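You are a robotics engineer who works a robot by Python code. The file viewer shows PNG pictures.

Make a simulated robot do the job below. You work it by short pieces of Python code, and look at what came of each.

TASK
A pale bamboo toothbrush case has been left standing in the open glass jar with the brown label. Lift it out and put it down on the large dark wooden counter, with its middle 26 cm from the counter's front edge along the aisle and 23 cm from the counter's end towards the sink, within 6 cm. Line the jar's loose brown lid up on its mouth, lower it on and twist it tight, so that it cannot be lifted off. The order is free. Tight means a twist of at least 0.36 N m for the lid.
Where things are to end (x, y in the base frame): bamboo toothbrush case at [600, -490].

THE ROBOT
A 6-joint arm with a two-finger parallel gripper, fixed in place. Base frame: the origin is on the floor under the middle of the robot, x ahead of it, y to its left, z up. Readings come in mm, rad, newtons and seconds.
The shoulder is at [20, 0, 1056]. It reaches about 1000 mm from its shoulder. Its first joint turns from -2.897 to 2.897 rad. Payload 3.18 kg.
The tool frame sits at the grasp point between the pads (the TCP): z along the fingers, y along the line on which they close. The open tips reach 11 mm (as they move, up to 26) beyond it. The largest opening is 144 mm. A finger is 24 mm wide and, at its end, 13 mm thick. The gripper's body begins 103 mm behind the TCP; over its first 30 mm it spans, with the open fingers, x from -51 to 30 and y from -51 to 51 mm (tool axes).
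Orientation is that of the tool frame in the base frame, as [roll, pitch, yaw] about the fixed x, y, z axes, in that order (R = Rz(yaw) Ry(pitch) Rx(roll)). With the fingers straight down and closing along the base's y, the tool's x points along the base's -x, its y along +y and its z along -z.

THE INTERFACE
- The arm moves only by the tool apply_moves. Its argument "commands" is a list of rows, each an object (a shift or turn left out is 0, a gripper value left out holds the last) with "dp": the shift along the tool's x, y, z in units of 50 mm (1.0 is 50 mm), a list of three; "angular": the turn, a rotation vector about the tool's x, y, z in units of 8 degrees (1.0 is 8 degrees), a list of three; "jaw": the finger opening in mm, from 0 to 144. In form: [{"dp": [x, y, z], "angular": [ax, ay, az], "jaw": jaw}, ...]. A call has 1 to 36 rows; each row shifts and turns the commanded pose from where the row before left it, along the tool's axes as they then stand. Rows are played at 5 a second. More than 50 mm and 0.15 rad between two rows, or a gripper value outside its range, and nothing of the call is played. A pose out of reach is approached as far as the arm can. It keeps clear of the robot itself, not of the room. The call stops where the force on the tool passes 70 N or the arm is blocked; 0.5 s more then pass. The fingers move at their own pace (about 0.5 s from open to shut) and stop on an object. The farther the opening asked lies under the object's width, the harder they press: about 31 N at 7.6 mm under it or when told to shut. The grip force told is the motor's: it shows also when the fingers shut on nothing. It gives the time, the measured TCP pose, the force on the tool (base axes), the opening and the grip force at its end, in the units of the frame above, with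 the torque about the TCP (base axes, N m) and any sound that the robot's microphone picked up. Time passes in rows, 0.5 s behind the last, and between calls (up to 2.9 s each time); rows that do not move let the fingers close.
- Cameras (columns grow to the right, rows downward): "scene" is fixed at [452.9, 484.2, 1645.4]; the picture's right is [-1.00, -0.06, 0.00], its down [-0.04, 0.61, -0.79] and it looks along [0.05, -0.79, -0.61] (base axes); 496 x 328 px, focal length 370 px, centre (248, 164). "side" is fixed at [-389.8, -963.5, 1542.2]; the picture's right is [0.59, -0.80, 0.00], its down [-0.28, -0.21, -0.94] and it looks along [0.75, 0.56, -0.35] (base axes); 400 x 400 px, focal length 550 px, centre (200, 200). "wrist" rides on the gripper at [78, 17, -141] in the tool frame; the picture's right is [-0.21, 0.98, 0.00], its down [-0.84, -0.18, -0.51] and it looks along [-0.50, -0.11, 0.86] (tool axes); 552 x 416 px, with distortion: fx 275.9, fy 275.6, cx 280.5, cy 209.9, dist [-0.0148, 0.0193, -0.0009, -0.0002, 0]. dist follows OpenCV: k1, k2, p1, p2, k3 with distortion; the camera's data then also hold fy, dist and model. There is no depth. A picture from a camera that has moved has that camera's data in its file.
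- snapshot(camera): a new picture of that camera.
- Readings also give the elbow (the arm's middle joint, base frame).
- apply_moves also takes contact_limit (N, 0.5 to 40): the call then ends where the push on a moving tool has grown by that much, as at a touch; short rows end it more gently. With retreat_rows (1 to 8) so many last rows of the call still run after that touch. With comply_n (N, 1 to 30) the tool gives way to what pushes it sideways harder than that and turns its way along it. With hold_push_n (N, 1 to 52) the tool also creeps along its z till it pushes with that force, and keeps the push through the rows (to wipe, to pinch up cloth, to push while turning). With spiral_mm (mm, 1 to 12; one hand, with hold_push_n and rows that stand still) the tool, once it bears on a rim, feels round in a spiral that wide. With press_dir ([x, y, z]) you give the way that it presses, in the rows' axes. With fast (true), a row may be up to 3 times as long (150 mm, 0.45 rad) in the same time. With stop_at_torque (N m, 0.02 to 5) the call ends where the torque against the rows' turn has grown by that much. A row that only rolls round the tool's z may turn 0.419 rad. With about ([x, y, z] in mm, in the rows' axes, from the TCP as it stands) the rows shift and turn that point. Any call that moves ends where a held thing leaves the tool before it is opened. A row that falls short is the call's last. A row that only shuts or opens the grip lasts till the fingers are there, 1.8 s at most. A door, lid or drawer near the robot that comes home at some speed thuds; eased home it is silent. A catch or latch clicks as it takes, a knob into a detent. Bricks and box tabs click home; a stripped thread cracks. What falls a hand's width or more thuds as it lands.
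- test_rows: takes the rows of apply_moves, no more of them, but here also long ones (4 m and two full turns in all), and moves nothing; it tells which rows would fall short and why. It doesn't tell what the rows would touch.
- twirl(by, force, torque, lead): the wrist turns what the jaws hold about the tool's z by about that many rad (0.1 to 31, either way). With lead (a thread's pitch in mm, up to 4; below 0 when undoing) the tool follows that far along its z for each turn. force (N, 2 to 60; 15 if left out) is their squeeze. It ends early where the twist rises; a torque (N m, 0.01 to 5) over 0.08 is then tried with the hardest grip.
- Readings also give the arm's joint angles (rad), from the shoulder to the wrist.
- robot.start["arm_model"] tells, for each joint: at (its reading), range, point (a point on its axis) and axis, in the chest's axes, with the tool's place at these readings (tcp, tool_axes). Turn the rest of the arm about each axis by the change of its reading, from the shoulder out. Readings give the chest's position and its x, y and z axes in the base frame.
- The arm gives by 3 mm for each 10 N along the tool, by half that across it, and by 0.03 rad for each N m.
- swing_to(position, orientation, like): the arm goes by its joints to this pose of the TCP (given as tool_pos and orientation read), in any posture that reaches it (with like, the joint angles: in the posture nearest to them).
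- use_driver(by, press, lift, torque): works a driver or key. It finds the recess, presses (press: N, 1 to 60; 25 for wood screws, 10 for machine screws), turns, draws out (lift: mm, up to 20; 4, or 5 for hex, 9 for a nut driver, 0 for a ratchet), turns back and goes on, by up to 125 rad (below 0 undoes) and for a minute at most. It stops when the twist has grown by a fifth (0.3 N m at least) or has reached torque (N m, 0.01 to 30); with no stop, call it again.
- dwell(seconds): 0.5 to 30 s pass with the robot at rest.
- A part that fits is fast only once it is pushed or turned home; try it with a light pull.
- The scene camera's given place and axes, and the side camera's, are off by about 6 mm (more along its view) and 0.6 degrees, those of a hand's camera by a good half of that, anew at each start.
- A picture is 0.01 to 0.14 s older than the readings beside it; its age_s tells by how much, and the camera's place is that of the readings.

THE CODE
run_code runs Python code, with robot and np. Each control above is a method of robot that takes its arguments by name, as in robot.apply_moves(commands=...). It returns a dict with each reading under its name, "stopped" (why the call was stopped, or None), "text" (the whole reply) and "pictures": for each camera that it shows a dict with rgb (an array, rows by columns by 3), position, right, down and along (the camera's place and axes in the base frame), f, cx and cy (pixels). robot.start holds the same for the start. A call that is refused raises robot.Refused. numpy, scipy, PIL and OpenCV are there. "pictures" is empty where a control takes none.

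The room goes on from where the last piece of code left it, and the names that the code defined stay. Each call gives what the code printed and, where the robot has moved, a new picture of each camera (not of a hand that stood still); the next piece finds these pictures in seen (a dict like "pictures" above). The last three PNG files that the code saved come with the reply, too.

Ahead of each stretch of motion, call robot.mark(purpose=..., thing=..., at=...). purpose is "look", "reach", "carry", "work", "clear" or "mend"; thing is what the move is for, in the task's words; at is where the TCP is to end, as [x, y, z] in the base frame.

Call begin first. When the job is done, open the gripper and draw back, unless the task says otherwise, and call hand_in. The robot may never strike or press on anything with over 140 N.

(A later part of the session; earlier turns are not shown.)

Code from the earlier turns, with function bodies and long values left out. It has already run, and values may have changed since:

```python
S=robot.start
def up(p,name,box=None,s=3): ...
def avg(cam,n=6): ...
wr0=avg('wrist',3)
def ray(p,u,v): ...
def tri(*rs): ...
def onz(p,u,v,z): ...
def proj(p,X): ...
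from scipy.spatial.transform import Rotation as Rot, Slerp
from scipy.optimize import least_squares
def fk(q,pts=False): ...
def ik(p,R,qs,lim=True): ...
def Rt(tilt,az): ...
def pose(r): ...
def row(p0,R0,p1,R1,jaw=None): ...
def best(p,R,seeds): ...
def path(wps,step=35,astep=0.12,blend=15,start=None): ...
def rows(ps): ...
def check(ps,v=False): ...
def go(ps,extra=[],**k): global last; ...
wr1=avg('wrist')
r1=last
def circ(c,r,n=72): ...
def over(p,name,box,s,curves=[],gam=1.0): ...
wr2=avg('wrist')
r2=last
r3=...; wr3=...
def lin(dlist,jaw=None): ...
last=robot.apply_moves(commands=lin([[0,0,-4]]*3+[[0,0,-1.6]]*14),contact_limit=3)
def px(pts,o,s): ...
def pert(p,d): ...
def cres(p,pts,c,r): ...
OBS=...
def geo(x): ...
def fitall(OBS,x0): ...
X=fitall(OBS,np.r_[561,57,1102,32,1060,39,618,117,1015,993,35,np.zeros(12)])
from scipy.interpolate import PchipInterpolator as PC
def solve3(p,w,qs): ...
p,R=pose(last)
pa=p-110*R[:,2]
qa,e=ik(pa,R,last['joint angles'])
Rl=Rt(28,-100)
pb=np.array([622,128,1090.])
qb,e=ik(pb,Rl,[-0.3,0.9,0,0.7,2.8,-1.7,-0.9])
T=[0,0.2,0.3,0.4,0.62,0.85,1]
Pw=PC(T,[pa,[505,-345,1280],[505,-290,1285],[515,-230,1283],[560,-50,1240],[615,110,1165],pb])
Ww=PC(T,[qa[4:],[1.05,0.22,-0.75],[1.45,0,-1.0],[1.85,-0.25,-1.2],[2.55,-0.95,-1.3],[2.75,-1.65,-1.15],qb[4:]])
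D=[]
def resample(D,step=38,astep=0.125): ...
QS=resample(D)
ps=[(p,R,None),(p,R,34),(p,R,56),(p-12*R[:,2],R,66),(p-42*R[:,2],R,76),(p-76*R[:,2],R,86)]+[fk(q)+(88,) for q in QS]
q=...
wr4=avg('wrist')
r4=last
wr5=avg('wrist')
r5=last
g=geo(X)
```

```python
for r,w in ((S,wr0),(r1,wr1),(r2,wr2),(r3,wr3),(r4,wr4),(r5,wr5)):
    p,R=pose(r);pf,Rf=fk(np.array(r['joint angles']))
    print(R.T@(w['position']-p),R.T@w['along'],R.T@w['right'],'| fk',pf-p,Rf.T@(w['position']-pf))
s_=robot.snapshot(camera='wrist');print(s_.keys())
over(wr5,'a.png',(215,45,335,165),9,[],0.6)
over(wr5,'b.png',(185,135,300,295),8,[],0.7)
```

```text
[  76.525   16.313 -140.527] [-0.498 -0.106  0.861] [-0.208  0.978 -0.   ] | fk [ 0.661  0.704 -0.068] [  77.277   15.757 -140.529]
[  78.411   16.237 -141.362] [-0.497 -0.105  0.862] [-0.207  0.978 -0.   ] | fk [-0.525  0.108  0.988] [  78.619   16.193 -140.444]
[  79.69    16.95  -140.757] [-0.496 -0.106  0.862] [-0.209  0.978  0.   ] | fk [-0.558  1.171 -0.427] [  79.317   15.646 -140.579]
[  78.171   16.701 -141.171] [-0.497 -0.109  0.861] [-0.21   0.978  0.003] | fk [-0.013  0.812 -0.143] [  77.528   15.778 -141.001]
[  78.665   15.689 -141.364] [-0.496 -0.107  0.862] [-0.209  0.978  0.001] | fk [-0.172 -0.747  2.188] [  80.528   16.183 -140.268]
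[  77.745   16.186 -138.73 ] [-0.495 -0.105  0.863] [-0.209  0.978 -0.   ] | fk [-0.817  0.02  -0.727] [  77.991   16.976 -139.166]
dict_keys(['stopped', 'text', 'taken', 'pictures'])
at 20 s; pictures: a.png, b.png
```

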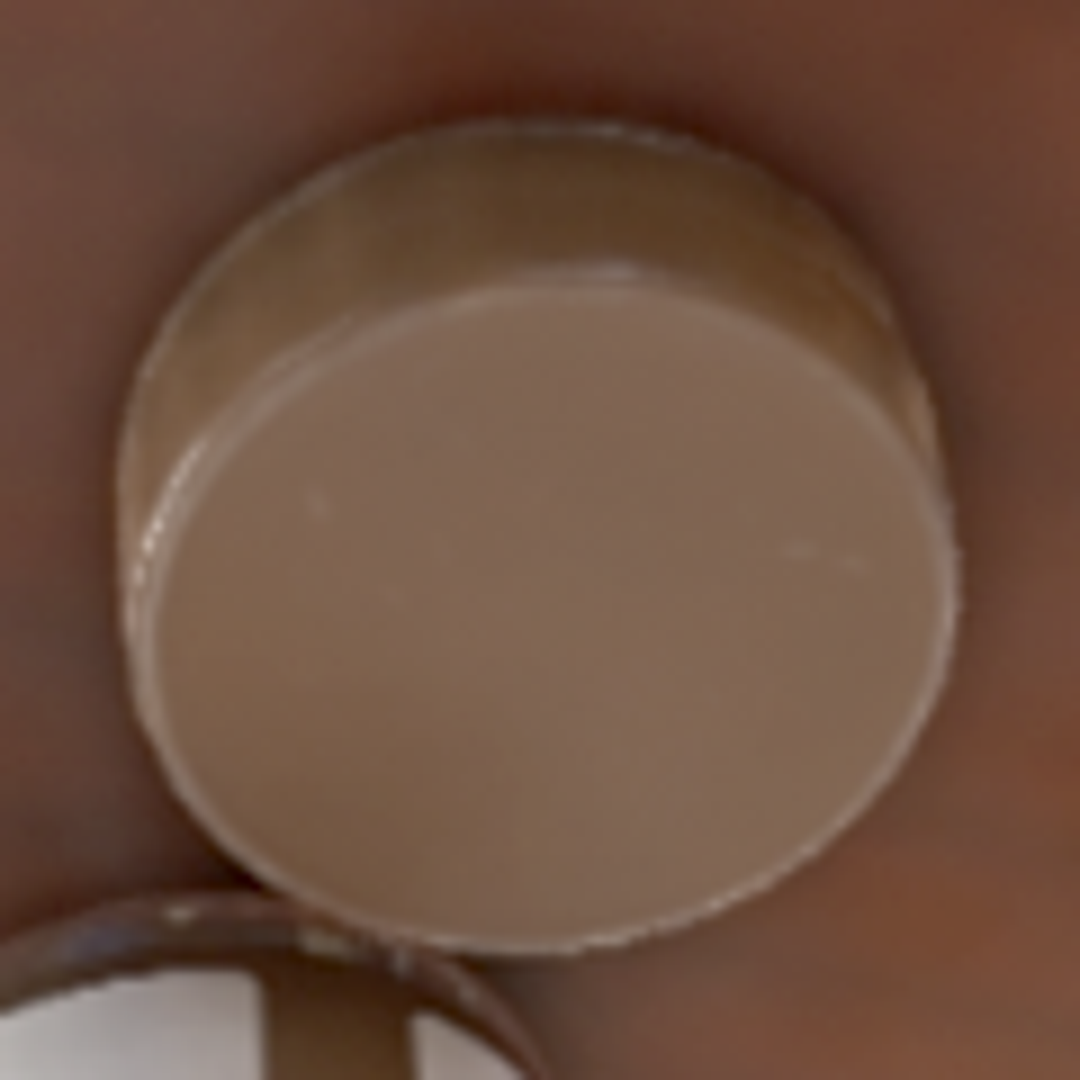

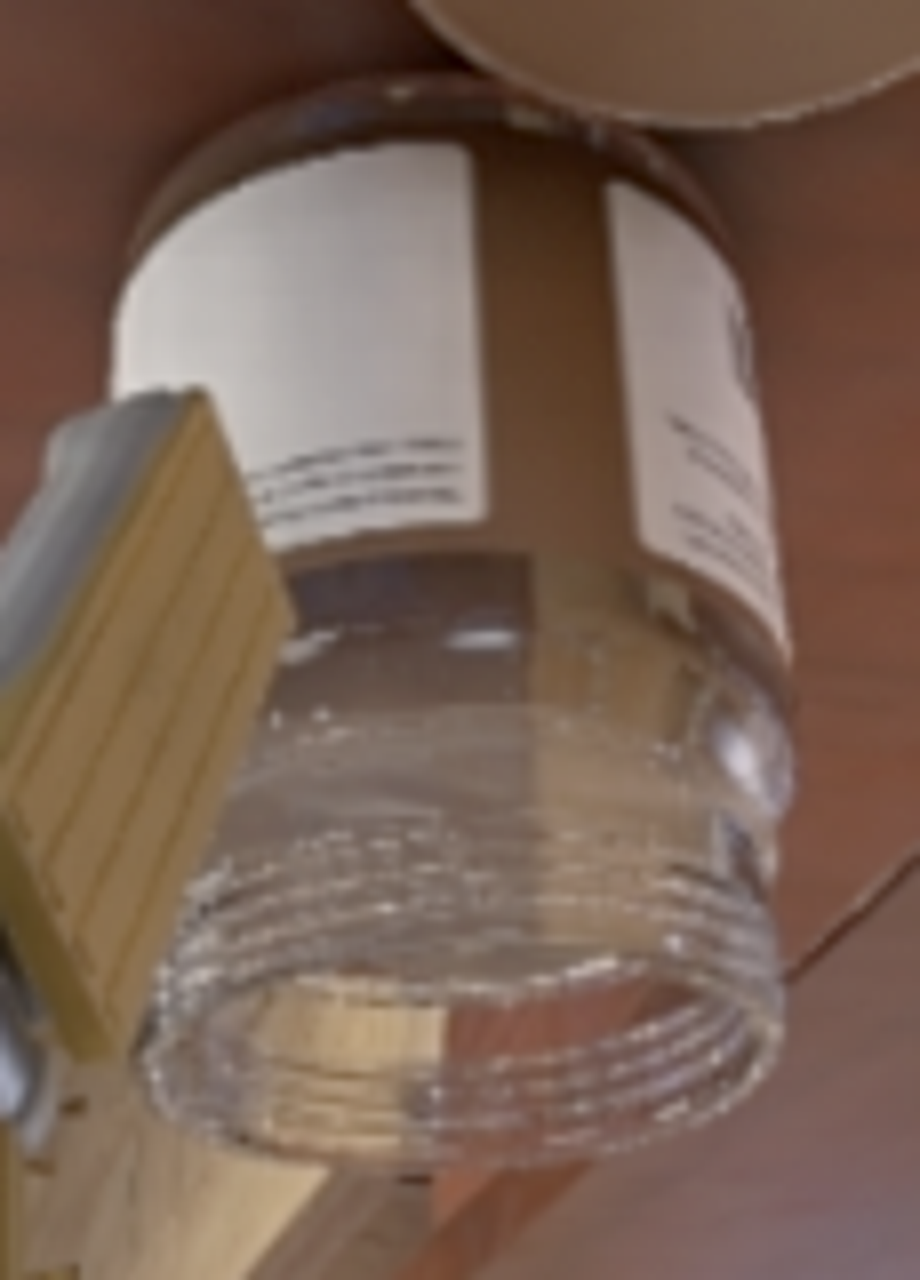

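```python
OBS+=[
('w',wr5,'lt',px([(130,680),(180,785),(260,872),(400,938),(520,955),(650,935),(780,880),(890,780),(950,670),(960,590),(600,268),(450,288),(300,350),(190,455),(760,300),(880,395)],(215,45),9)),
('w',wr5,'lb',px([(122,440),(165,325),(260,212),(400,138),(540,117),(680,135),(800,200),(890,315)],(215,45),9)),
('w',wr5,'rim',px([(143,1062),(170,1115),(250,1152),(450,1172),(600,1158),(700,1122),(765,1075),(783,1025)],(185,135),8)),
('w',wr5,'lab',px([(295,572),(400,556),(525,552),(650,575)],(185,135),8)),
]
def fitall(OBS,x0,extra=None):
    pics=[]
    for k,p,c,pts in OBS:
        if k=='w' and not any(p is a for a in pics): pics.append(p)
    def f(x,v=False):
        g=geo(x);d={'w':x[11:17],'s':x[17:23]};o=[]
        n=x[23:].reshape(-1,6)
        for k,p,c,pts in OBS:
            dd=d[k]+(n[[p is a for a in pics].index(True)] if k=='w' else 0)
            o.append(cres(pert(p,dd),pts,*g[c])/0.7)
            if v:print(k,c,(o[-1]*0.7).round(1))
        return np.concatenate(o+[d['w']/[2,2,2.5,.004,.004,.004],d['s']/[4,4,6,.007,.007,.007],(n/[.7,.7,.7,.0015,.0015,.0015]).ravel()]+([extra(x)] if extra else []))
    x0=np.r_[x0[:23],np.zeros(6*len(pics))]
    r=least_squares(f,x0,x_scale=np.r_[np.ones(11),np.tile([1,1,1,.003,.003,.003],2+len(pics))])
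    sd=np.sqrt(np.diag(np.linalg.inv(r.jac.T@r.jac)));f(r.x,True)
    print('x',r.x[:11].round(1),'\nsd',sd[:11].round(1),'\nw',r.x[11:17],'s',r.x[17:23],'\n',r.x[23:].reshape(-1,6),'rms',np.sqrt(np.mean(r.fun**2)));return r.x
X=fitall(OBS,X)
over(wr5,'a.png',(130,140,440,370),4,[],0.7)
over(wr0,'b.png',(50,130,530,380),3,[],0.7)
```

```text
w rim [ 0.6  0.1  0.1 -0.2  0.8 -0.2 -0.2  0.8  0.2  0.3 -0.1 -0.1]
w lab [ 0.1 -0.1 -0.6 -0.3  0.   0.2 -0.2 -0.2]
w lt [ 0.3  0.7  0.  -0.8 -0.1  0.4  0.4  0.3 -0.4]
w lb [-0.3 -0.  -0.1  0.2  0.3]
w rim [-0.1  0.3  0.8  0.5 -0.7 -1.  -0.7 -0.1  0.6  0.6  0.   0.  -0.8 -1. ]
w lab [-0.   0.5 -0.5 -0.1  0.2  0.6  0.5 -0.6]
w lt [ 0.8  0.3 -0.3 -1.   0.2  0.6  0.9  0.3 -0.7]
s rim [0.5 0.4 0.1 0.  0.9 1.  0.3 0.3]
s lab [ 0.2  0.1 -0.  -0.1  0.2]
s lt [-0.1 -0.2 -0.2 -0.1 -0.3  0.1 -0.1  0.2 -0.1 -1. ]
w lt [ 0.3 -0.7 -0.4 -0.2  0.1 -0.1  0.1 -0.1  0.2 -0.   0.  -0.5 -0.1 -0.1  0.5 -0.4]
w lb [ 0.9  0.3  0.2 -0.1 -0.3  0.1  0.1  0.1]
w rim [-0.6 -0.7 -0.3  0.1  0.8  0.2 -0.5 -0.8]
w lab [ 0.2 -0.1  0.1 -0.2]
x [ 566.5   59.8 1095.1   33.8 1056.9   40.4  629.5  119.7 1005.3  984.5   35.7] 
sd [0.8 0.7 2.2 0.2 2.3 0.5 0.8 0.8 2.5 2.7 0.3] 
w [ 0.827 -0.567 -2.821  0.002  0.     0.005] s [-3.768 -0.363 -0.412 -0.003 -0.009  0.001] 
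 [[-0.268 -0.662 -0.326  0.001 -0.    -0.   ]
 [ 0.274  0.25   0.248 -0.     0.     0.001]
 [ 0.095  0.343 -0.143 -0.001 -0.     0.   ]] rms 0.6203978751968022
at 20 s; pictures: a.png, b.png
```

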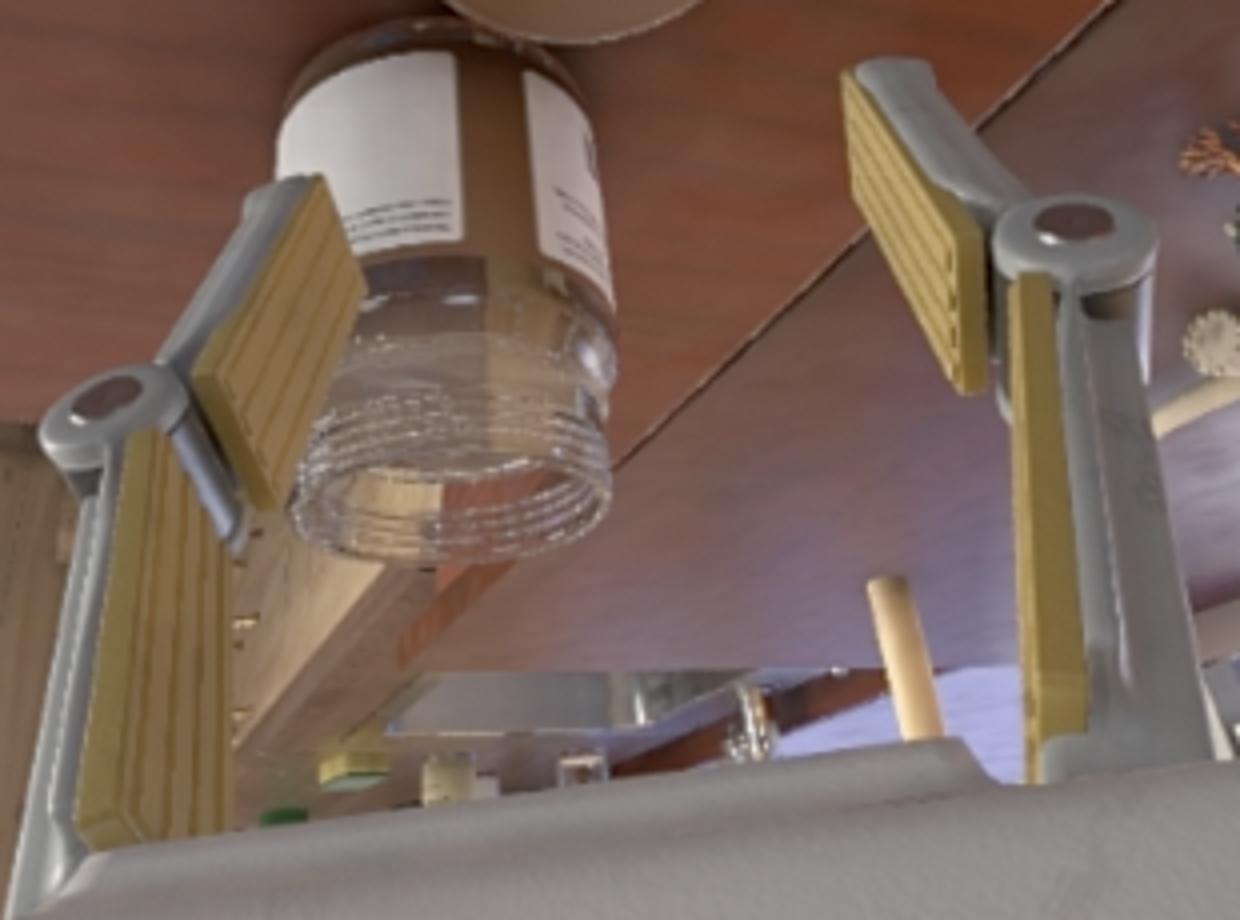

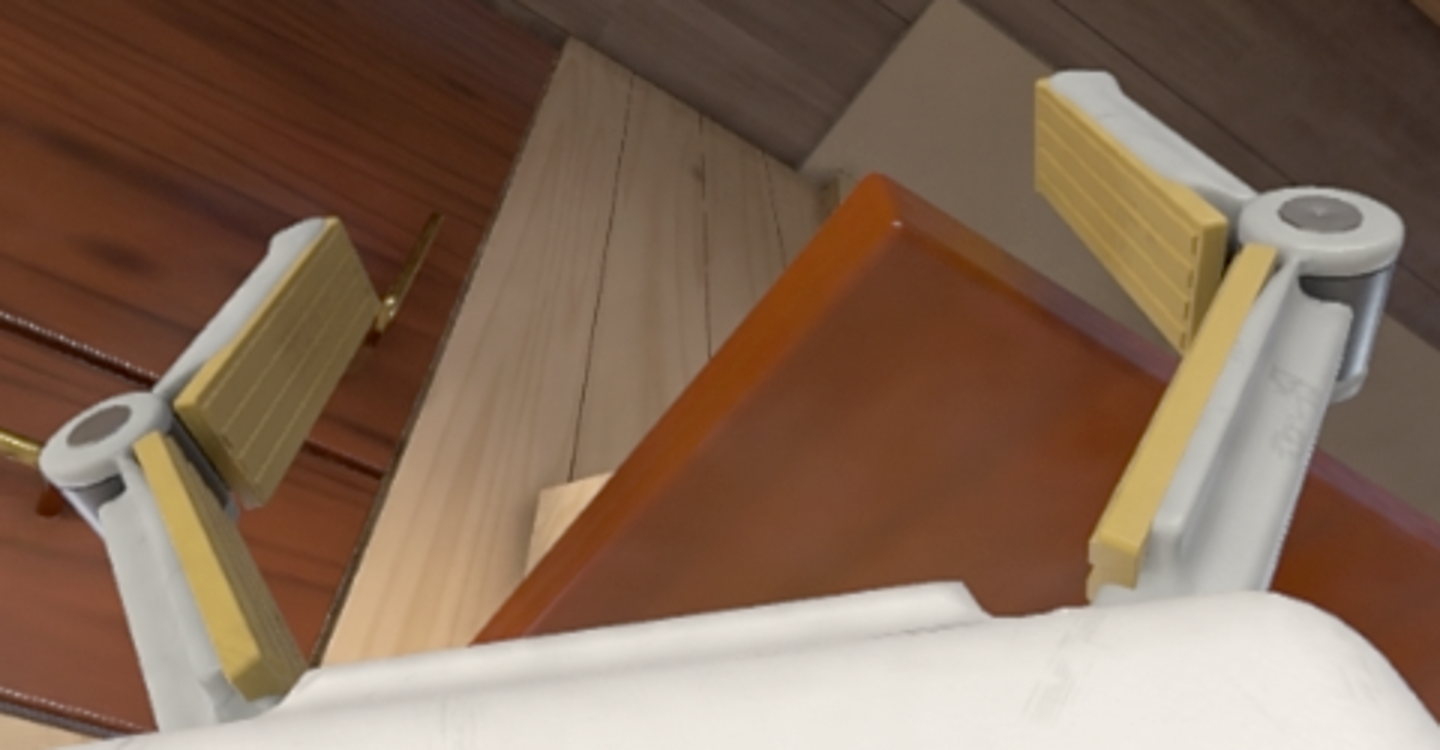

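```python
prs=((S,wr0),(r1,wr1),(r2,wr2),(r3,wr3),(r4,wr4),(r5,wr5))
WT=dict(wr5)
WT['position']=np.array([78,16.7,-140.8])
M=Rot.from_matrix([pose(r)[1].T@np.stack([w['right'],w['down'],w['along']],1) for r,w in prs]).mean().as_matrix()
WT['right'],WT['down'],WT['along']=M.T
f0=px([(337,218),(383,303),(1036,82),(1036,188)],(50,130),3)
f5=px([(322,175),(367,292),(840,73),(851,192)],(130,140),4)
def tips(w,z,a): return np.array([[a,-w/2,z],[-a,-w/2,z],[a,w/2,z],[-a,w/2,z]])
def ony(p,uv,y):
    o,d=ray(p,*uv);return o+d*(y-o[1])/d[1]
for d in (np.zeros(6),X[11:17]):
    for ff,w in ((f0,144),(f5,86.4)):
        print([ony(pert(WT,d),u,y).round(1) for u,y in zip(ff,[-w/2,-w/2,w/2,w/2])])
    print(tri(ray(pert(wr0,d),349,204.3),ray(pert(wr5,d),91,240)))
over(wr5,'a.png',(60,200,130,270),10,[],0.6)
over(wr4,'b.png',(220,0,330,200),6,[],0.8)
def extra(x):
    c=pert(WT,x[11:17]);return ((proj(c,tips(144,11,11.3))-f0)/1.0).ravel()
X2=fitall(OBS,X,extra);print(extra(X2))
```

```text
[array([ 12.5, -72. ,   8. ]), array([-10.3, -72. ,   9.6]), array([ 8.5, 72. , 17. ]), array([-15.8,  72. ,  17.1])]
[array([ 13.5, -43.2,  20.6]), array([ -9.3, -43.2,  21.1]), array([ 4.6, 43.2, 42.3]), array([-20. ,  43.2,  44.8])]
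(array([311. ,  16.9, 983.7]), [2.8, 2.8])
[array([ 13.7, -72. ,   8.6]), array([ -9.4, -72. ,  10. ]), array([11.9, 72. , 10.8]), array([-11.8,  72. ,  11.2])]
[array([ 14.1, -43.2,  22.6]), array([ -9.1, -43.2,  22.9]), array([10.5, 43.2, 30.2]), array([-13.1,  43.2,  33.1])]
(array([311.4,  18.9, 982.1]), [2.9, 2.9])
w rim [ 0.6  0.2  0.2 -0.1  0.8 -0.1 -0.2  0.9  0.2  0.3 -0.2 -0.1]
w lab [ 0.2 -0.1 -0.6 -0.3  0.1  0.3 -0.2 -0.3]
w lt [ 0.3  0.7  0.1 -0.8 -0.1  0.4  0.5  0.4 -0.3]
w lb [-0.3 -0.  -0.1  0.3  0.3]
w rim [-0.2  0.3  0.9  0.6 -0.7 -1.1 -0.7 -0.1  0.7  0.7  0.1  0.  -0.9 -1.1]
w lab [-0.   0.5 -0.5 -0.   0.2  0.6  0.5 -0.7]
w lt [ 0.8  0.3 -0.3 -1.   0.2  0.5  0.9  0.3 -0.6]
s rim [ 0.5  0.4  0.1 -0.   0.9  1.1  0.4  0.4]
s lab [ 0.1  0.1 -0.  -0.1  0.3]
s lt [-0.1 -0.2 -0.1  0.  -0.2  0.1 -0.2  0.2 -0.1 -0.9]
w lt [ 0.3 -0.7 -0.4 -0.2  0.1 -0.1  0.  -0.1  0.2 -0.   0.  -0.5 -0.2 -0.1  0.6 -0.4]
w lb [ 0.9  0.3  0.2 -0.1 -0.4  0.   0.1  0. ]
w rim [-0.8 -0.9 -0.4  0.   0.7  0.1 -0.6 -0.7]
w lab [ 0.1 -0.2  0.  -0.2]
x [ 567.2   60.  1095.8   33.6 1057.7   40.3  629.6  119.5 1006.4  985.8   35.5] 
sd [0.7 0.5 0.7 0.2 0.8 0.4 0.7 0.6 1.  1.1 0.2] 
w [ 1.378 -0.248 -1.502  0.001  0.001  0.002] s [-4.51   0.014  1.626 -0.002 -0.01  -0.   ] 
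 [[-0.37  -0.74  -0.223  0.001 -0.001 -0.   ]
 [ 0.082  0.268  0.253 -0.     0.     0.001]
 [-0.098  0.363 -0.433 -0.001 -0.     0.   ]] rms 0.6319693006929582
[ 1.079  0.445 -0.194  0.712 -0.145  0.109 -0.019 -1.107]
at 20 s; pictures: a.png, b.png
```

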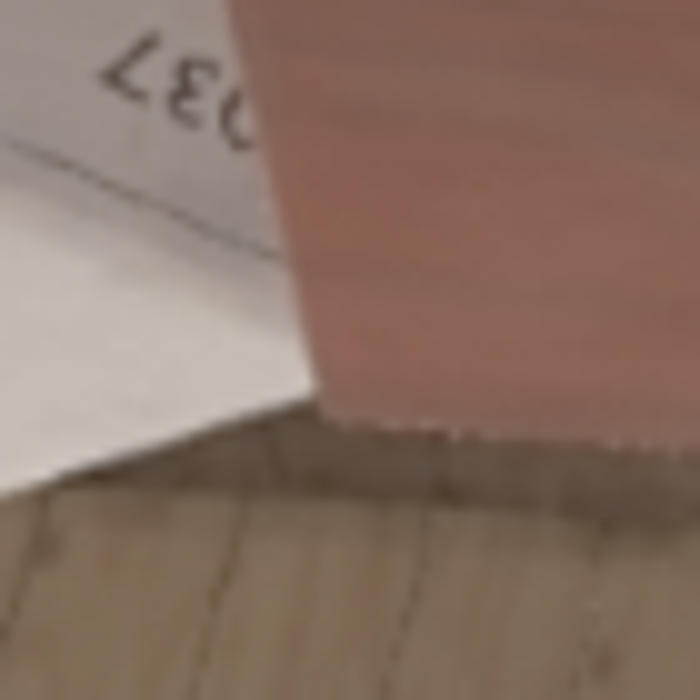

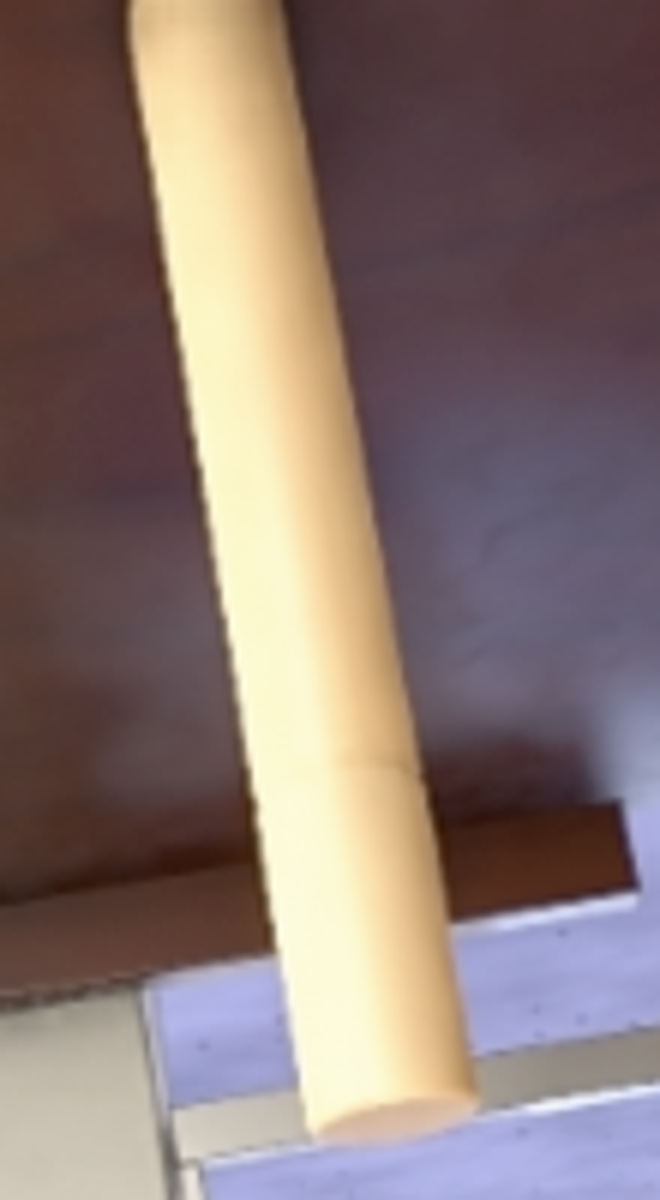

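```python
X=X2
def est(r=None,w=None):
    r=r or last; w=w or robot.snapshot(camera='wrist')['pictures']['wrist']
    p,R=pose(r);pf,Rf=fk(np.array(r['joint angles']))
    Rw=np.stack([w['right'],w['down'],w['along']],1)@M.T
    Rm=Rot.from_matrix([R,Rf,Rw]).mean().as_matrix()
    pw=w['position']-Rm@WT['position']
    return (p+pf+pw)/3,Rm
print(est())
GL=np.array([630.5,124.4,1015.8])
ps=path([(GL+[0,1,38],Rl,None),(GL,Rl,None)],step=12,blend=6,start=est())
if check(ps)<2:
    robot.mark(purpose='reach',thing='brown lid',at=GL.tolist())
    go(ps,contact_limit=6)
    wr6=avg('wrist');r6=last;print(est())
    g=geo(X)
    over(pert(wr6,X[11:17]),'a.png',(130,80,440,360),4,[circ(*g[k]) for k in g],0.7)
```

```text
(array([ 625.411,  127.791, 1091.308]), array([[ 0.161,  0.984, -0.082],
       [ 0.867, -0.18 , -0.464],
       [-0.471,  0.004, -0.882]]))
rows 8 ik worst 0.0 q end [-0.372  0.938  0.     0.768  2.726 -1.694 -1.021] | every row is in reach
clock: 23.2
tool_pos: [631.3, 122.3, 1016.2]
orientation: [3.141, 0.493, 1.398]
wrist_force: [0.2, 0.6, 3.6]
ft_torque: [0.04, 0.18, -0.02]
width: 86.4
gripper_force: 0.0
joint angles: [-0.372, 0.937, 0.0, 0.768, 2.721, -1.695, -1.023]
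elbow: [336.4, 118.8, 1257.9]
joints allow a turn about the tool's z of: [4.014, -1.92]
chest position: [-0.0, 0.7, 1056.6]
chest axes: [[1.0, 0.0, 0.0], [0.0, 1.0, 0.0], [0.0, 0.0, 1.0]]
(array([ 630.916,  122.753, 1017.093]), array([[ 0.153,  0.985, -0.08 ],
       [ 0.868, -0.172, -0.466],
       [-0.473,  0.002, -0.881]]))
at 23 s; pictures: scene, wrist, side, a.png
```

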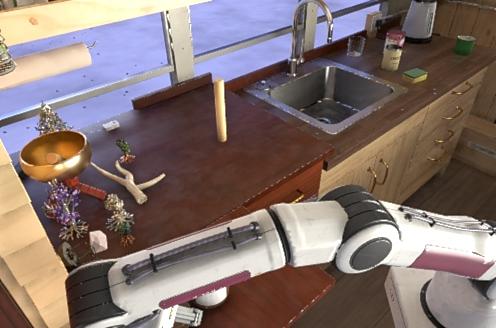

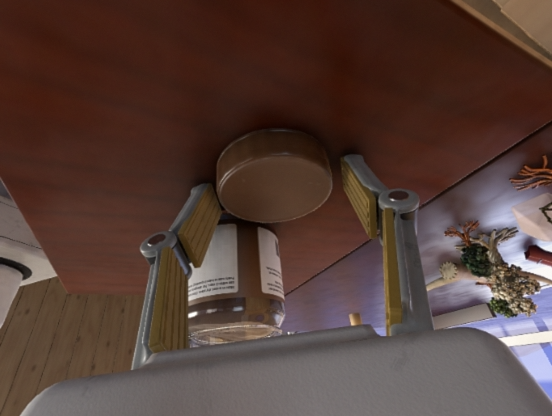

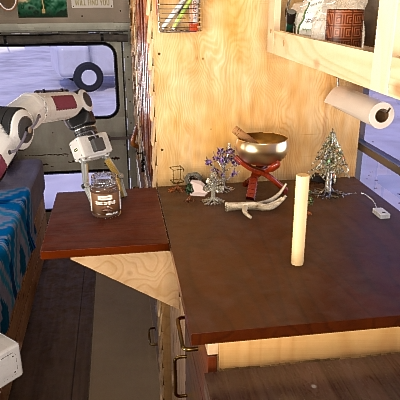

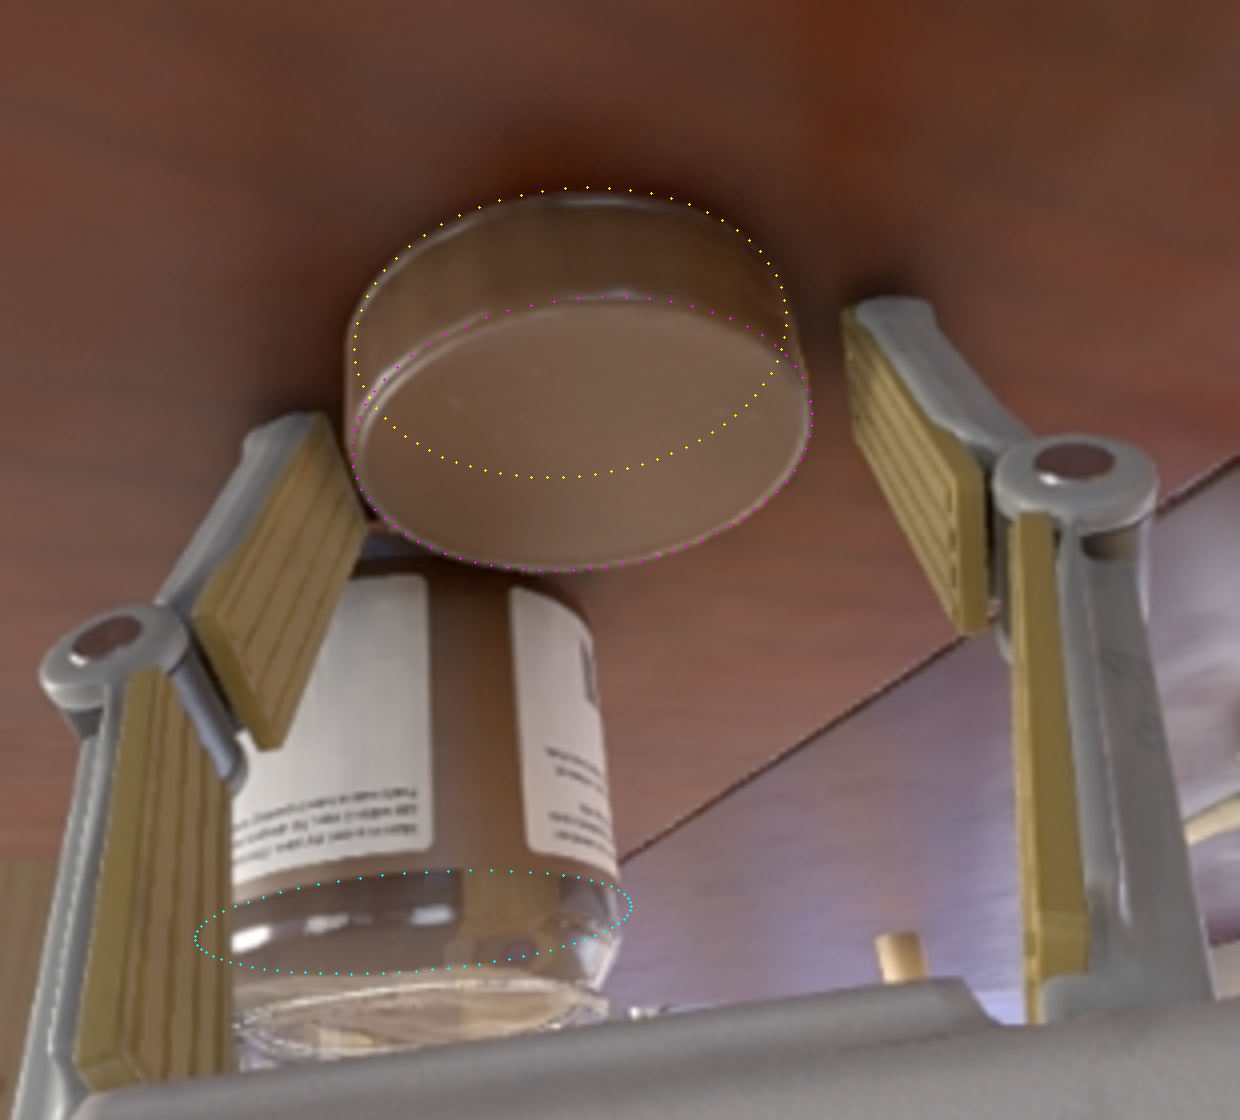

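```python
robot.mark(purpose='reach',thing='brown lid',at=[631,123.5,1021])
last=robot.apply_moves(commands=lin([[0,0.8,4.8]],82)+[{'jaw':55},{'jaw':55}]);print(last['text'])
wr7=avg('wrist');r7=last;E7=est();print(E7)
over(wr7,'a.png',(195,110,355,240),8,[],0.6)
over(wr6,'b.png',(195,110,355,240),8,[],0.6)
```

```text
clock: 24.4
tool_pos: [630.9, 124.5, 1020.2]
orientation: [-3.141, 0.485, 1.398]
wrist_force: [-0.3, -0.3, -0.2]
mean force: [0.07, -0.19, -0.29]
ft_torque: [-0.02, 0.0, -0.02]
width: 72.3
gripper_force: 30.8
joint angles: [-0.37, 0.935, 0.0, 0.754, 2.728, -1.705, -1.03]
elbow: [337.8, 122.8, 1257.9]
joints allow a turn about the tool's z of: [4.014, -1.92]
chest position: [-0.0, 0.7, 1056.6]
chest axes: [[1.0, 0.0, 0.0], [0.0, 1.0, 0.0], [0.0, 0.0, 1.0]]
(array([ 630.615,  123.948, 1020.968]), array([[ 0.153,  0.985, -0.081],
       [ 0.872, -0.173, -0.459],
       [-0.466, -0.   , -0.885]]))
at 24 s; pictures: scene, wrist, side, a.png, b.png
```

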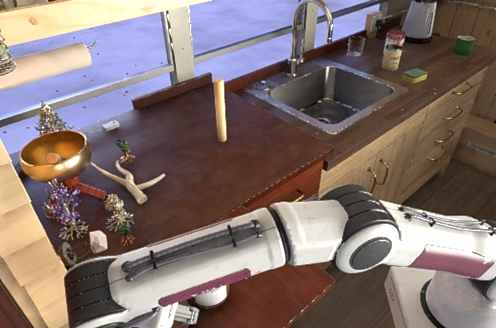

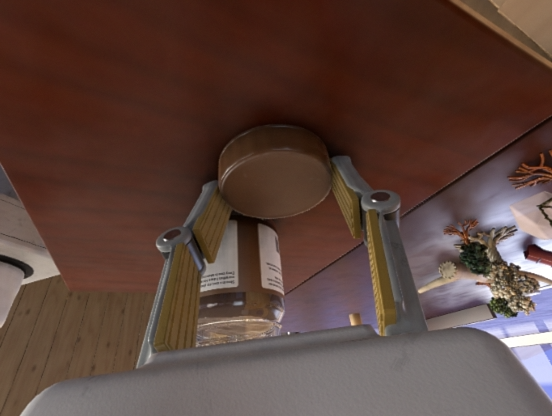

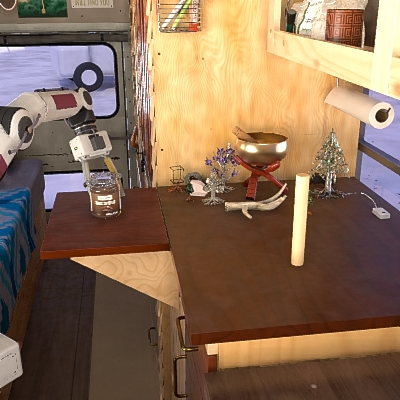

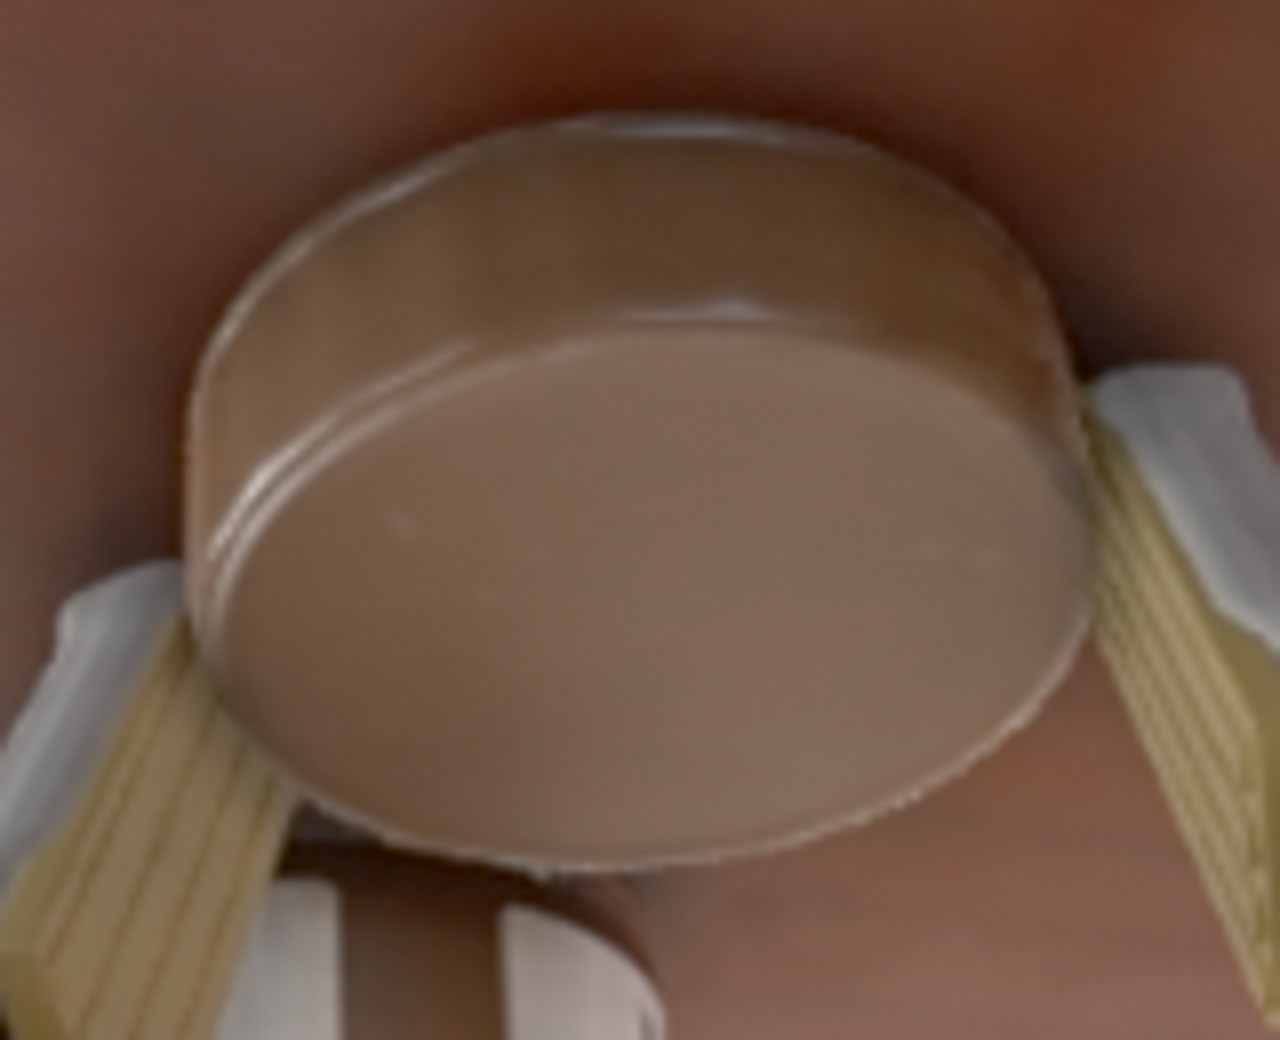

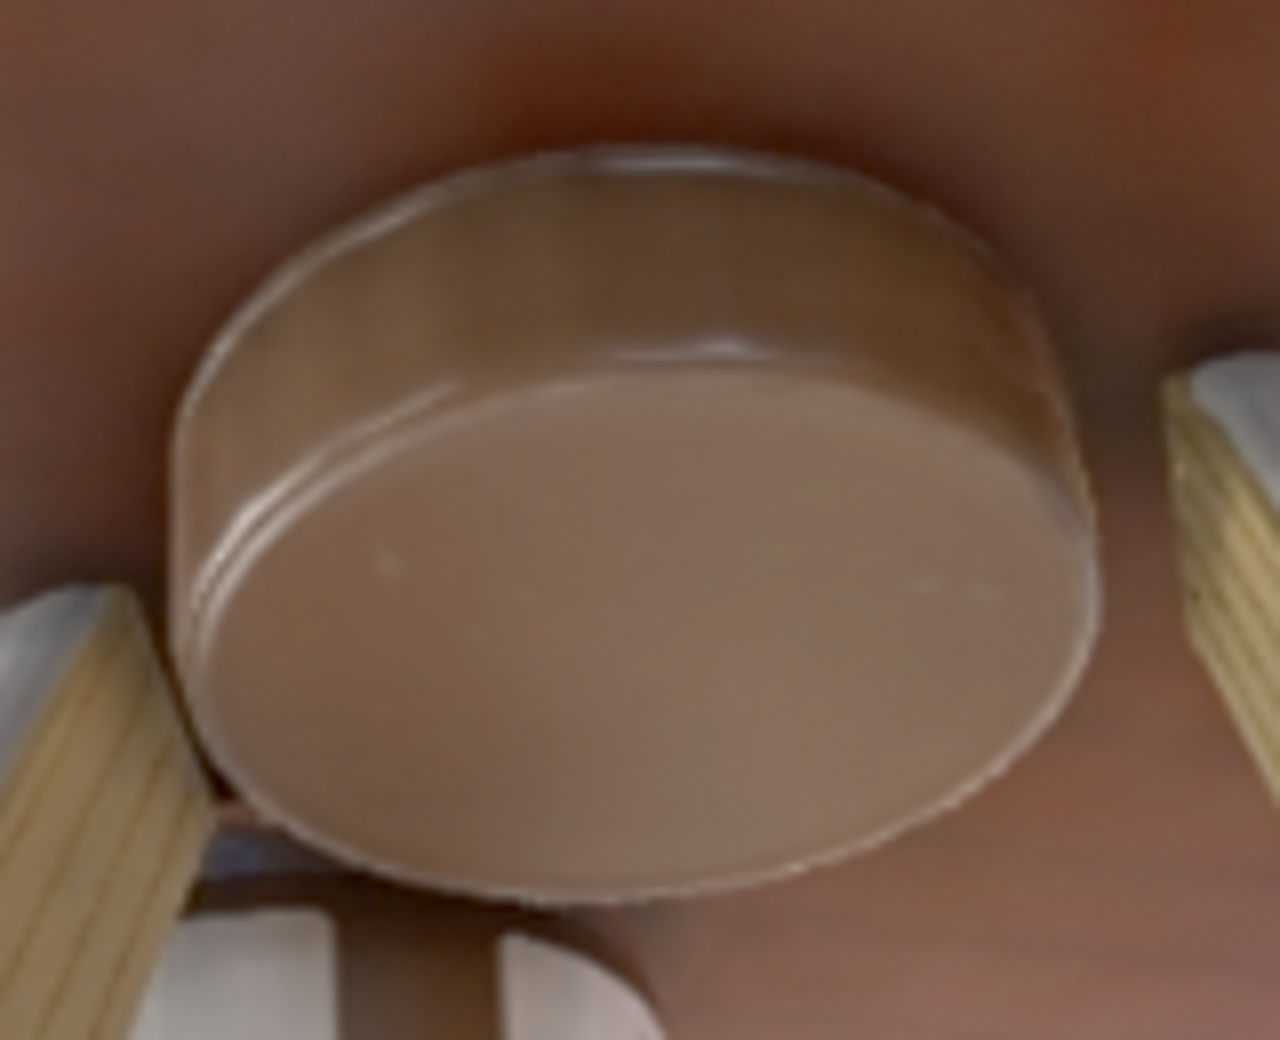

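```python
lt7=px([(310,803),(400,843),(540,872),(700,865),(820,836),(920,795),(1020,725),(1085,620),(1095,540),(200,660)],(195,110),8)
lb7=px([(192,410),(230,325),(320,230),(440,160),(560,120),(680,113),(800,125),(900,165),(1000,240),(1055,325)],(195,110),8)
lt6=px([(185,690),(230,780),(320,848),(440,890),(580,905),(720,893),(840,860),(950,808),(1050,710),(1100,600)],(195,110),8)
lb6=px([(175,440),(215,358),(310,265),(430,195),(550,155),(670,145),(790,157),(900,195),(1000,275),(1055,360)],(195,110),8)
OBS+=[('w',wr6,'lt',lt6),('w',wr6,'lb',lb6)]
def geo(x):
    jx,jy,zr,rr,zl,rl,lx,ly,zt,zb,r=x[:11]
    return {'rim':([jx,jy,zr],rr),'lab':([jx,jy,zl],rl),'lt':([lx,ly,zt],r),'lb':([lx,ly,zb],r+0.4)}
X=fitall(OBS,X,lambda x:np.r_[extra(x),(x[10]-35.9)/0.3])
def lidfit(lt,lb,free=False):
    # lid in a level frame at the TCP (x forward)
    R0=Rt(27.8,0);c=pert(WT,X[11:17]);c=dict(c)
    for k in ('position','right','down','along'):c[k]=R0@c[k]
    h=X[8]-X[9]
    def f(x):
        c2=dict(c)
        Rr=Rot.from_rotvec([x[3],x[4],0]).as_matrix().T
        c2['position']=Rr@(c['position']-x[:3])
        for k in ('right','down','along'):c2[k]=Rr@c[k]
        return np.r_[cres(c2,lt,[0,0,h],X[10]),cres(c2,lb,[0,0,0],X[10]+0.4),x[3:]*(1 if free else 1e4)]
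    r=least_squares(f,[5,0,-33,0,0],x_scale=[1,1,1,.02,.02]);return r.x,np.sqrt(np.mean(r.fun**2))
print(lidfit(lt7,lb7),lidfit(lt7,lb7,True),lidfit(lt6,lb6,True))
J=X[:2].copy();ZR=X[2]
FW=lidfit(lt7,lb7)[0][0];TL=27.8
def onjar(az,z,fw=None):
    a=np.radians(az);fw=FW if fw is None else fw
    return np.array([J[0]-fw*np.cos(a),J[1]-fw*np.sin(a),z]),Rt(TL,az)
fp=np.array([[x,s*y,z] for x in (-12,0,12) for s in (-1,1) for y in (36,43,50) for z in (26,10,-10)]+[[x,s*y,-28] for x in(-15,15) for s in(-1,1) for y in (40,60)])
lp=(Rt(TL,0).T@circ([FW,0,-34],36.3,36).T).T
def clear(p,R):
    Q=np.r_[fp,lp]@R.T+p;rr=np.linalg.norm(Q[:,:2]-J,axis=1)
    d1=np.hypot(np.maximum(rr-41,0),np.maximum(Q[:,2]-1070,0));d2=np.hypot(np.maximum(rr-35,0),np.maximum(Q[:,2]-ZR,0))
    return round(min(d1.min(),d2.min()),1)
ps=path([([632,130,1070],Rt(TL,-97),None),([628,131,1150],Rt(TL,-84),None),onjar(-30,1160)+(None,),onjar(-22,1140)+(None,)],step=28,astep=0.1,blend=10,start=E7)
print([clear(p,R) for p,R,j in ps]);check(ps,True)
```

```text
w rim [ 0.6  0.1  0.2 -0.2  0.8 -0.1 -0.2  0.9  0.2  0.3 -0.2 -0.2]
w lab [ 0.1 -0.1 -0.6 -0.3  0.1  0.2 -0.2 -0.3]
w lt [ 0.1  0.5 -0.1 -0.9 -0.1  0.4  0.5  0.4 -0.2]
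w lb [-0.   0.3  0.2  0.4  0.2]
w rim [-0.2  0.3  0.9  0.6 -0.7 -1.1 -0.7 -0.1  0.7  0.7  0.1  0.  -0.9 -1.1]
w lab [-0.   0.5 -0.5 -0.   0.2  0.6  0.5 -0.6]
w lt [ 0.7  0.2 -0.4 -1.   0.2  0.6  0.9  0.3 -0.6]
s rim [ 0.5  0.4  0.1 -0.   0.9  1.1  0.4  0.4]
s lab [ 0.1  0.1 -0.  -0.1  0.3]
s lt [-0.1 -0.2 -0.2 -0.  -0.2  0.1 -0.2  0.1 -0.1 -0.9]
w lt [ 0.3 -0.7 -0.4 -0.2  0.1 -0.1  0.  -0.1  0.2 -0.1  0.  -0.6 -0.2 -0.1  0.5 -0.4]
w lb [ 0.5  0.2  0.3  0.1 -0.1  0.2 -0.  -0.4]
w rim [-0.8 -0.8 -0.3  0.1  0.8  0.2 -0.5 -0.7]
w lab [ 0.1 -0.2  0.1 -0.2]
w lt [ 0.  -0.1 -0.1  0.1  0.1  0.1 -0.  -0.  -1.1 -0.1]
w lb [ 1.1 -0.3 -1.2 -0.7  0.1  0.2  0.4  0.3 -0.3  0.6]
x [ 566.9   59.8 1095.8   33.7 1057.7   40.3  629.4  119.2 1006.3  986.6   35.6] 
sd [0.6 0.5 0.6 0.2 0.7 0.4 0.5 0.5 0.7 0.8 0.2] 
w [ 1.245 -0.202 -1.748  0.002  0.001  0.002] s [-4.314 -0.095  1.34  -0.002 -0.01  -0.   ] 
 [[-0.482 -0.768 -0.207  0.001 -0.001 -0.   ]
 [-0.023  0.303  0.206 -0.     0.     0.001]
 [-0.172  0.538 -0.317 -0.001 -0.     0.   ]
 [ 0.042 -0.272 -0.308  0.     0.     0.   ]] rms 0.6377111245522838
(array([  4.83 ,  -0.322, -34.858,  -0.   ,  -0.   ]), np.float64(0.387878068177669)) (array([  4.925,  -0.403, -34.926,  -0.01 ,  -0.001]), np.float64(0.3676449863829376)) (array([  3.912,  -1.178, -30.954,  -0.019,   0.011]), np.float64(0.44316144516516776))
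[np.float64(9.3), np.float64(10.5), np.float64(13.3), np.float64(12.1), np.float64(14.7), np.float64(21.7), np.float64(24.5), np.float64(22.2), np.float64(23.0), np.float64(24.0), np.float64(25.0), np.float64(26.1), np.float64(27.1), np.float64(28.2), np.float64(29.2), np.float64(27.8), np.float64(15.9), np.float64(10.3)]
[ 631.  124. 1021.] [-0.37   0.935  0.     0.758  2.728 -1.702 -1.029] 0.0 None
[ 631.  125. 1032.] [-0.373  0.933  0.     0.73   2.724 -1.727 -1.049] 0.0 None
[ 632.  129. 1059.] [-0.38   0.935  0.     0.645  2.712 -1.793 -1.105] 0.0 None
[ 631.  130. 1086.] [-0.387  0.921  0.     0.593  2.695 -1.832 -1.18 ] 0.0 None
[ 630.  131. 1114.] [-0.395  0.891  0.     0.57   2.677 -1.849 -1.269] 0.0 None
[ 628.  131. 1140.] [-0.401  0.864  0.     0.544  2.661 -1.864 -1.36 ] 0.0 None
[ 623.  126. 1151.] [-0.402  0.775  0.     0.685  2.66  -1.776 -1.416] 0.0 None
[ 617.  119. 1152.] [-0.399  0.679  0.     0.862  2.659 -1.659 -1.468] 0.0 None
[ 610.  112. 1153.] [-0.394  0.599  0.     1.002  2.657 -1.558 -1.531] 0.0 None
[ 603.  105. 1154.] [-0.387  0.528  0.     1.12   2.655 -1.467 -1.602] 0.0 None
[ 596.   98. 1155.] [-0.377  0.464  0.     1.224  2.656 -1.382 -1.68 ] 0.0 None
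[ 590.   91. 1156.] [-0.364  0.404  0.     1.316  2.66  -1.302 -1.764] 0.0 None
[ 583.   83. 1157.] [-0.347  0.348  0.     1.399  2.67  -1.227 -1.856] 0.0 None
[ 576.   76. 1158.] [-0.327  0.295  0.     1.474  2.685 -1.155 -1.957] 0.0 None
[ 569.   69. 1159.] [-0.303  0.246  0.     1.541  2.709 -1.088 -2.068] 0.0 None
[ 564.   63. 1158.] [-0.277  0.204  0.     1.602  2.739 -1.021 -2.186] 0.0 None
[ 563.   62. 1146.] [-0.255  0.184  0.     1.664  2.77  -0.938 -2.296] 0.0 None
[ 562.   62. 1140.] [-0.246  0.179  0.     1.688  2.784 -0.904 -2.342] 0.0 None
rows 17 ik worst 0.0 q end [-0.246  0.179  0.     1.688  2.784 -0.904 -2.342] | every row is in reach
at 24 s; pictures: scene, wrist, side
```

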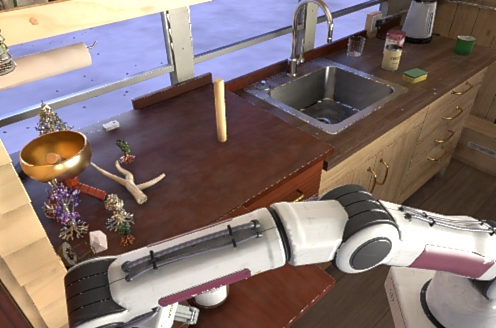

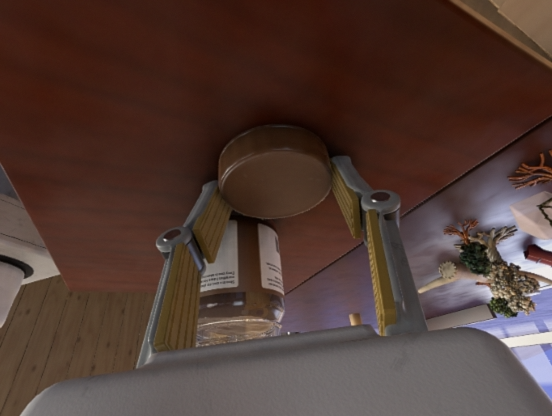

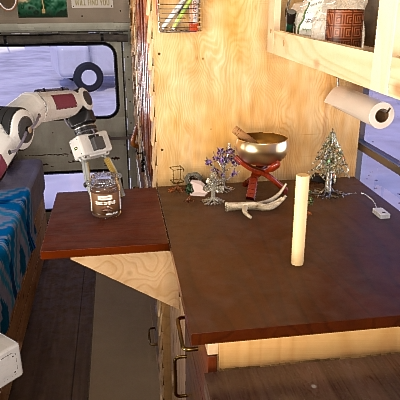

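```python
ps=path([([632,130,1070],Rt(TL,-97),None),([628,131,1150],Rt(TL,-84),None),onjar(-27,1160)+(None,),onjar(-18,1140)+(None,)],step=28,astep=0.1,blend=10,start=E7)
if check(ps)<1:
    robot.mark(purpose='carry',thing='brown lid',at=onjar(-18,1122)[0].tolist())
    go(ps)
    wr8=avg('wrist');sc8=avg('scene');sd8=avg('side');r8=last;E8=est();print(E8,onjar(-18,1140))
    g=geo(X)
    over(pert(wr8,X[11:17]),'a.png',(185,20,365,240),6,[circ(*g[k]) for k in ('rim','lab')],0.6)
    over(sc8,'b.png',(170,205,260,320),9,[],0.7)
    over(sd8,'c.png',(70,140,140,225),12,[],0.8)
```

```text
rows 18 ik worst 0.0 q end [-0.229  0.166  0.     1.704  2.821 -0.873 -2.441] | every row is in reach
clock: 28.5
tool_pos: [562.3, 62.8, 1138.9]
orientation: [-3.138, 0.491, 2.829]
wrist_force: [0.1, -0.6, -0.1]
ft_torque: [0.0, 0.0, -0.01]
width: 72.3
gripper_force: 30.7
joint angles: [-0.236, 0.166, 0.0, 1.707, 2.81, -0.871, -2.428]
elbow: [119.4, 21.9, 1438.3]
joints allow a turn about the tool's z of: [5.411, -0.524]
chest position: [-0.0, 0.7, 1056.6]
chest axes: [[1.0, 0.0, 0.0], [0.0, 1.0, 0.0], [0.0, 0.0, 1.0]]
(array([ 562.302,   62.271, 1139.702]), array([[-0.839,  0.31 ,  0.447],
       [ 0.271,  0.951, -0.149],
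       [-0.471, -0.004, -0.882]])) (array([ 562.317,   61.255, 1140.   ]), array([[-0.841,  0.309,  0.444],
       [ 0.273,  0.951, -0.144],
       [-0.466,  0.   , -0.885]]))
at 28 s; pictures: scene, wrist, side, a.png, b.png, c.png
```

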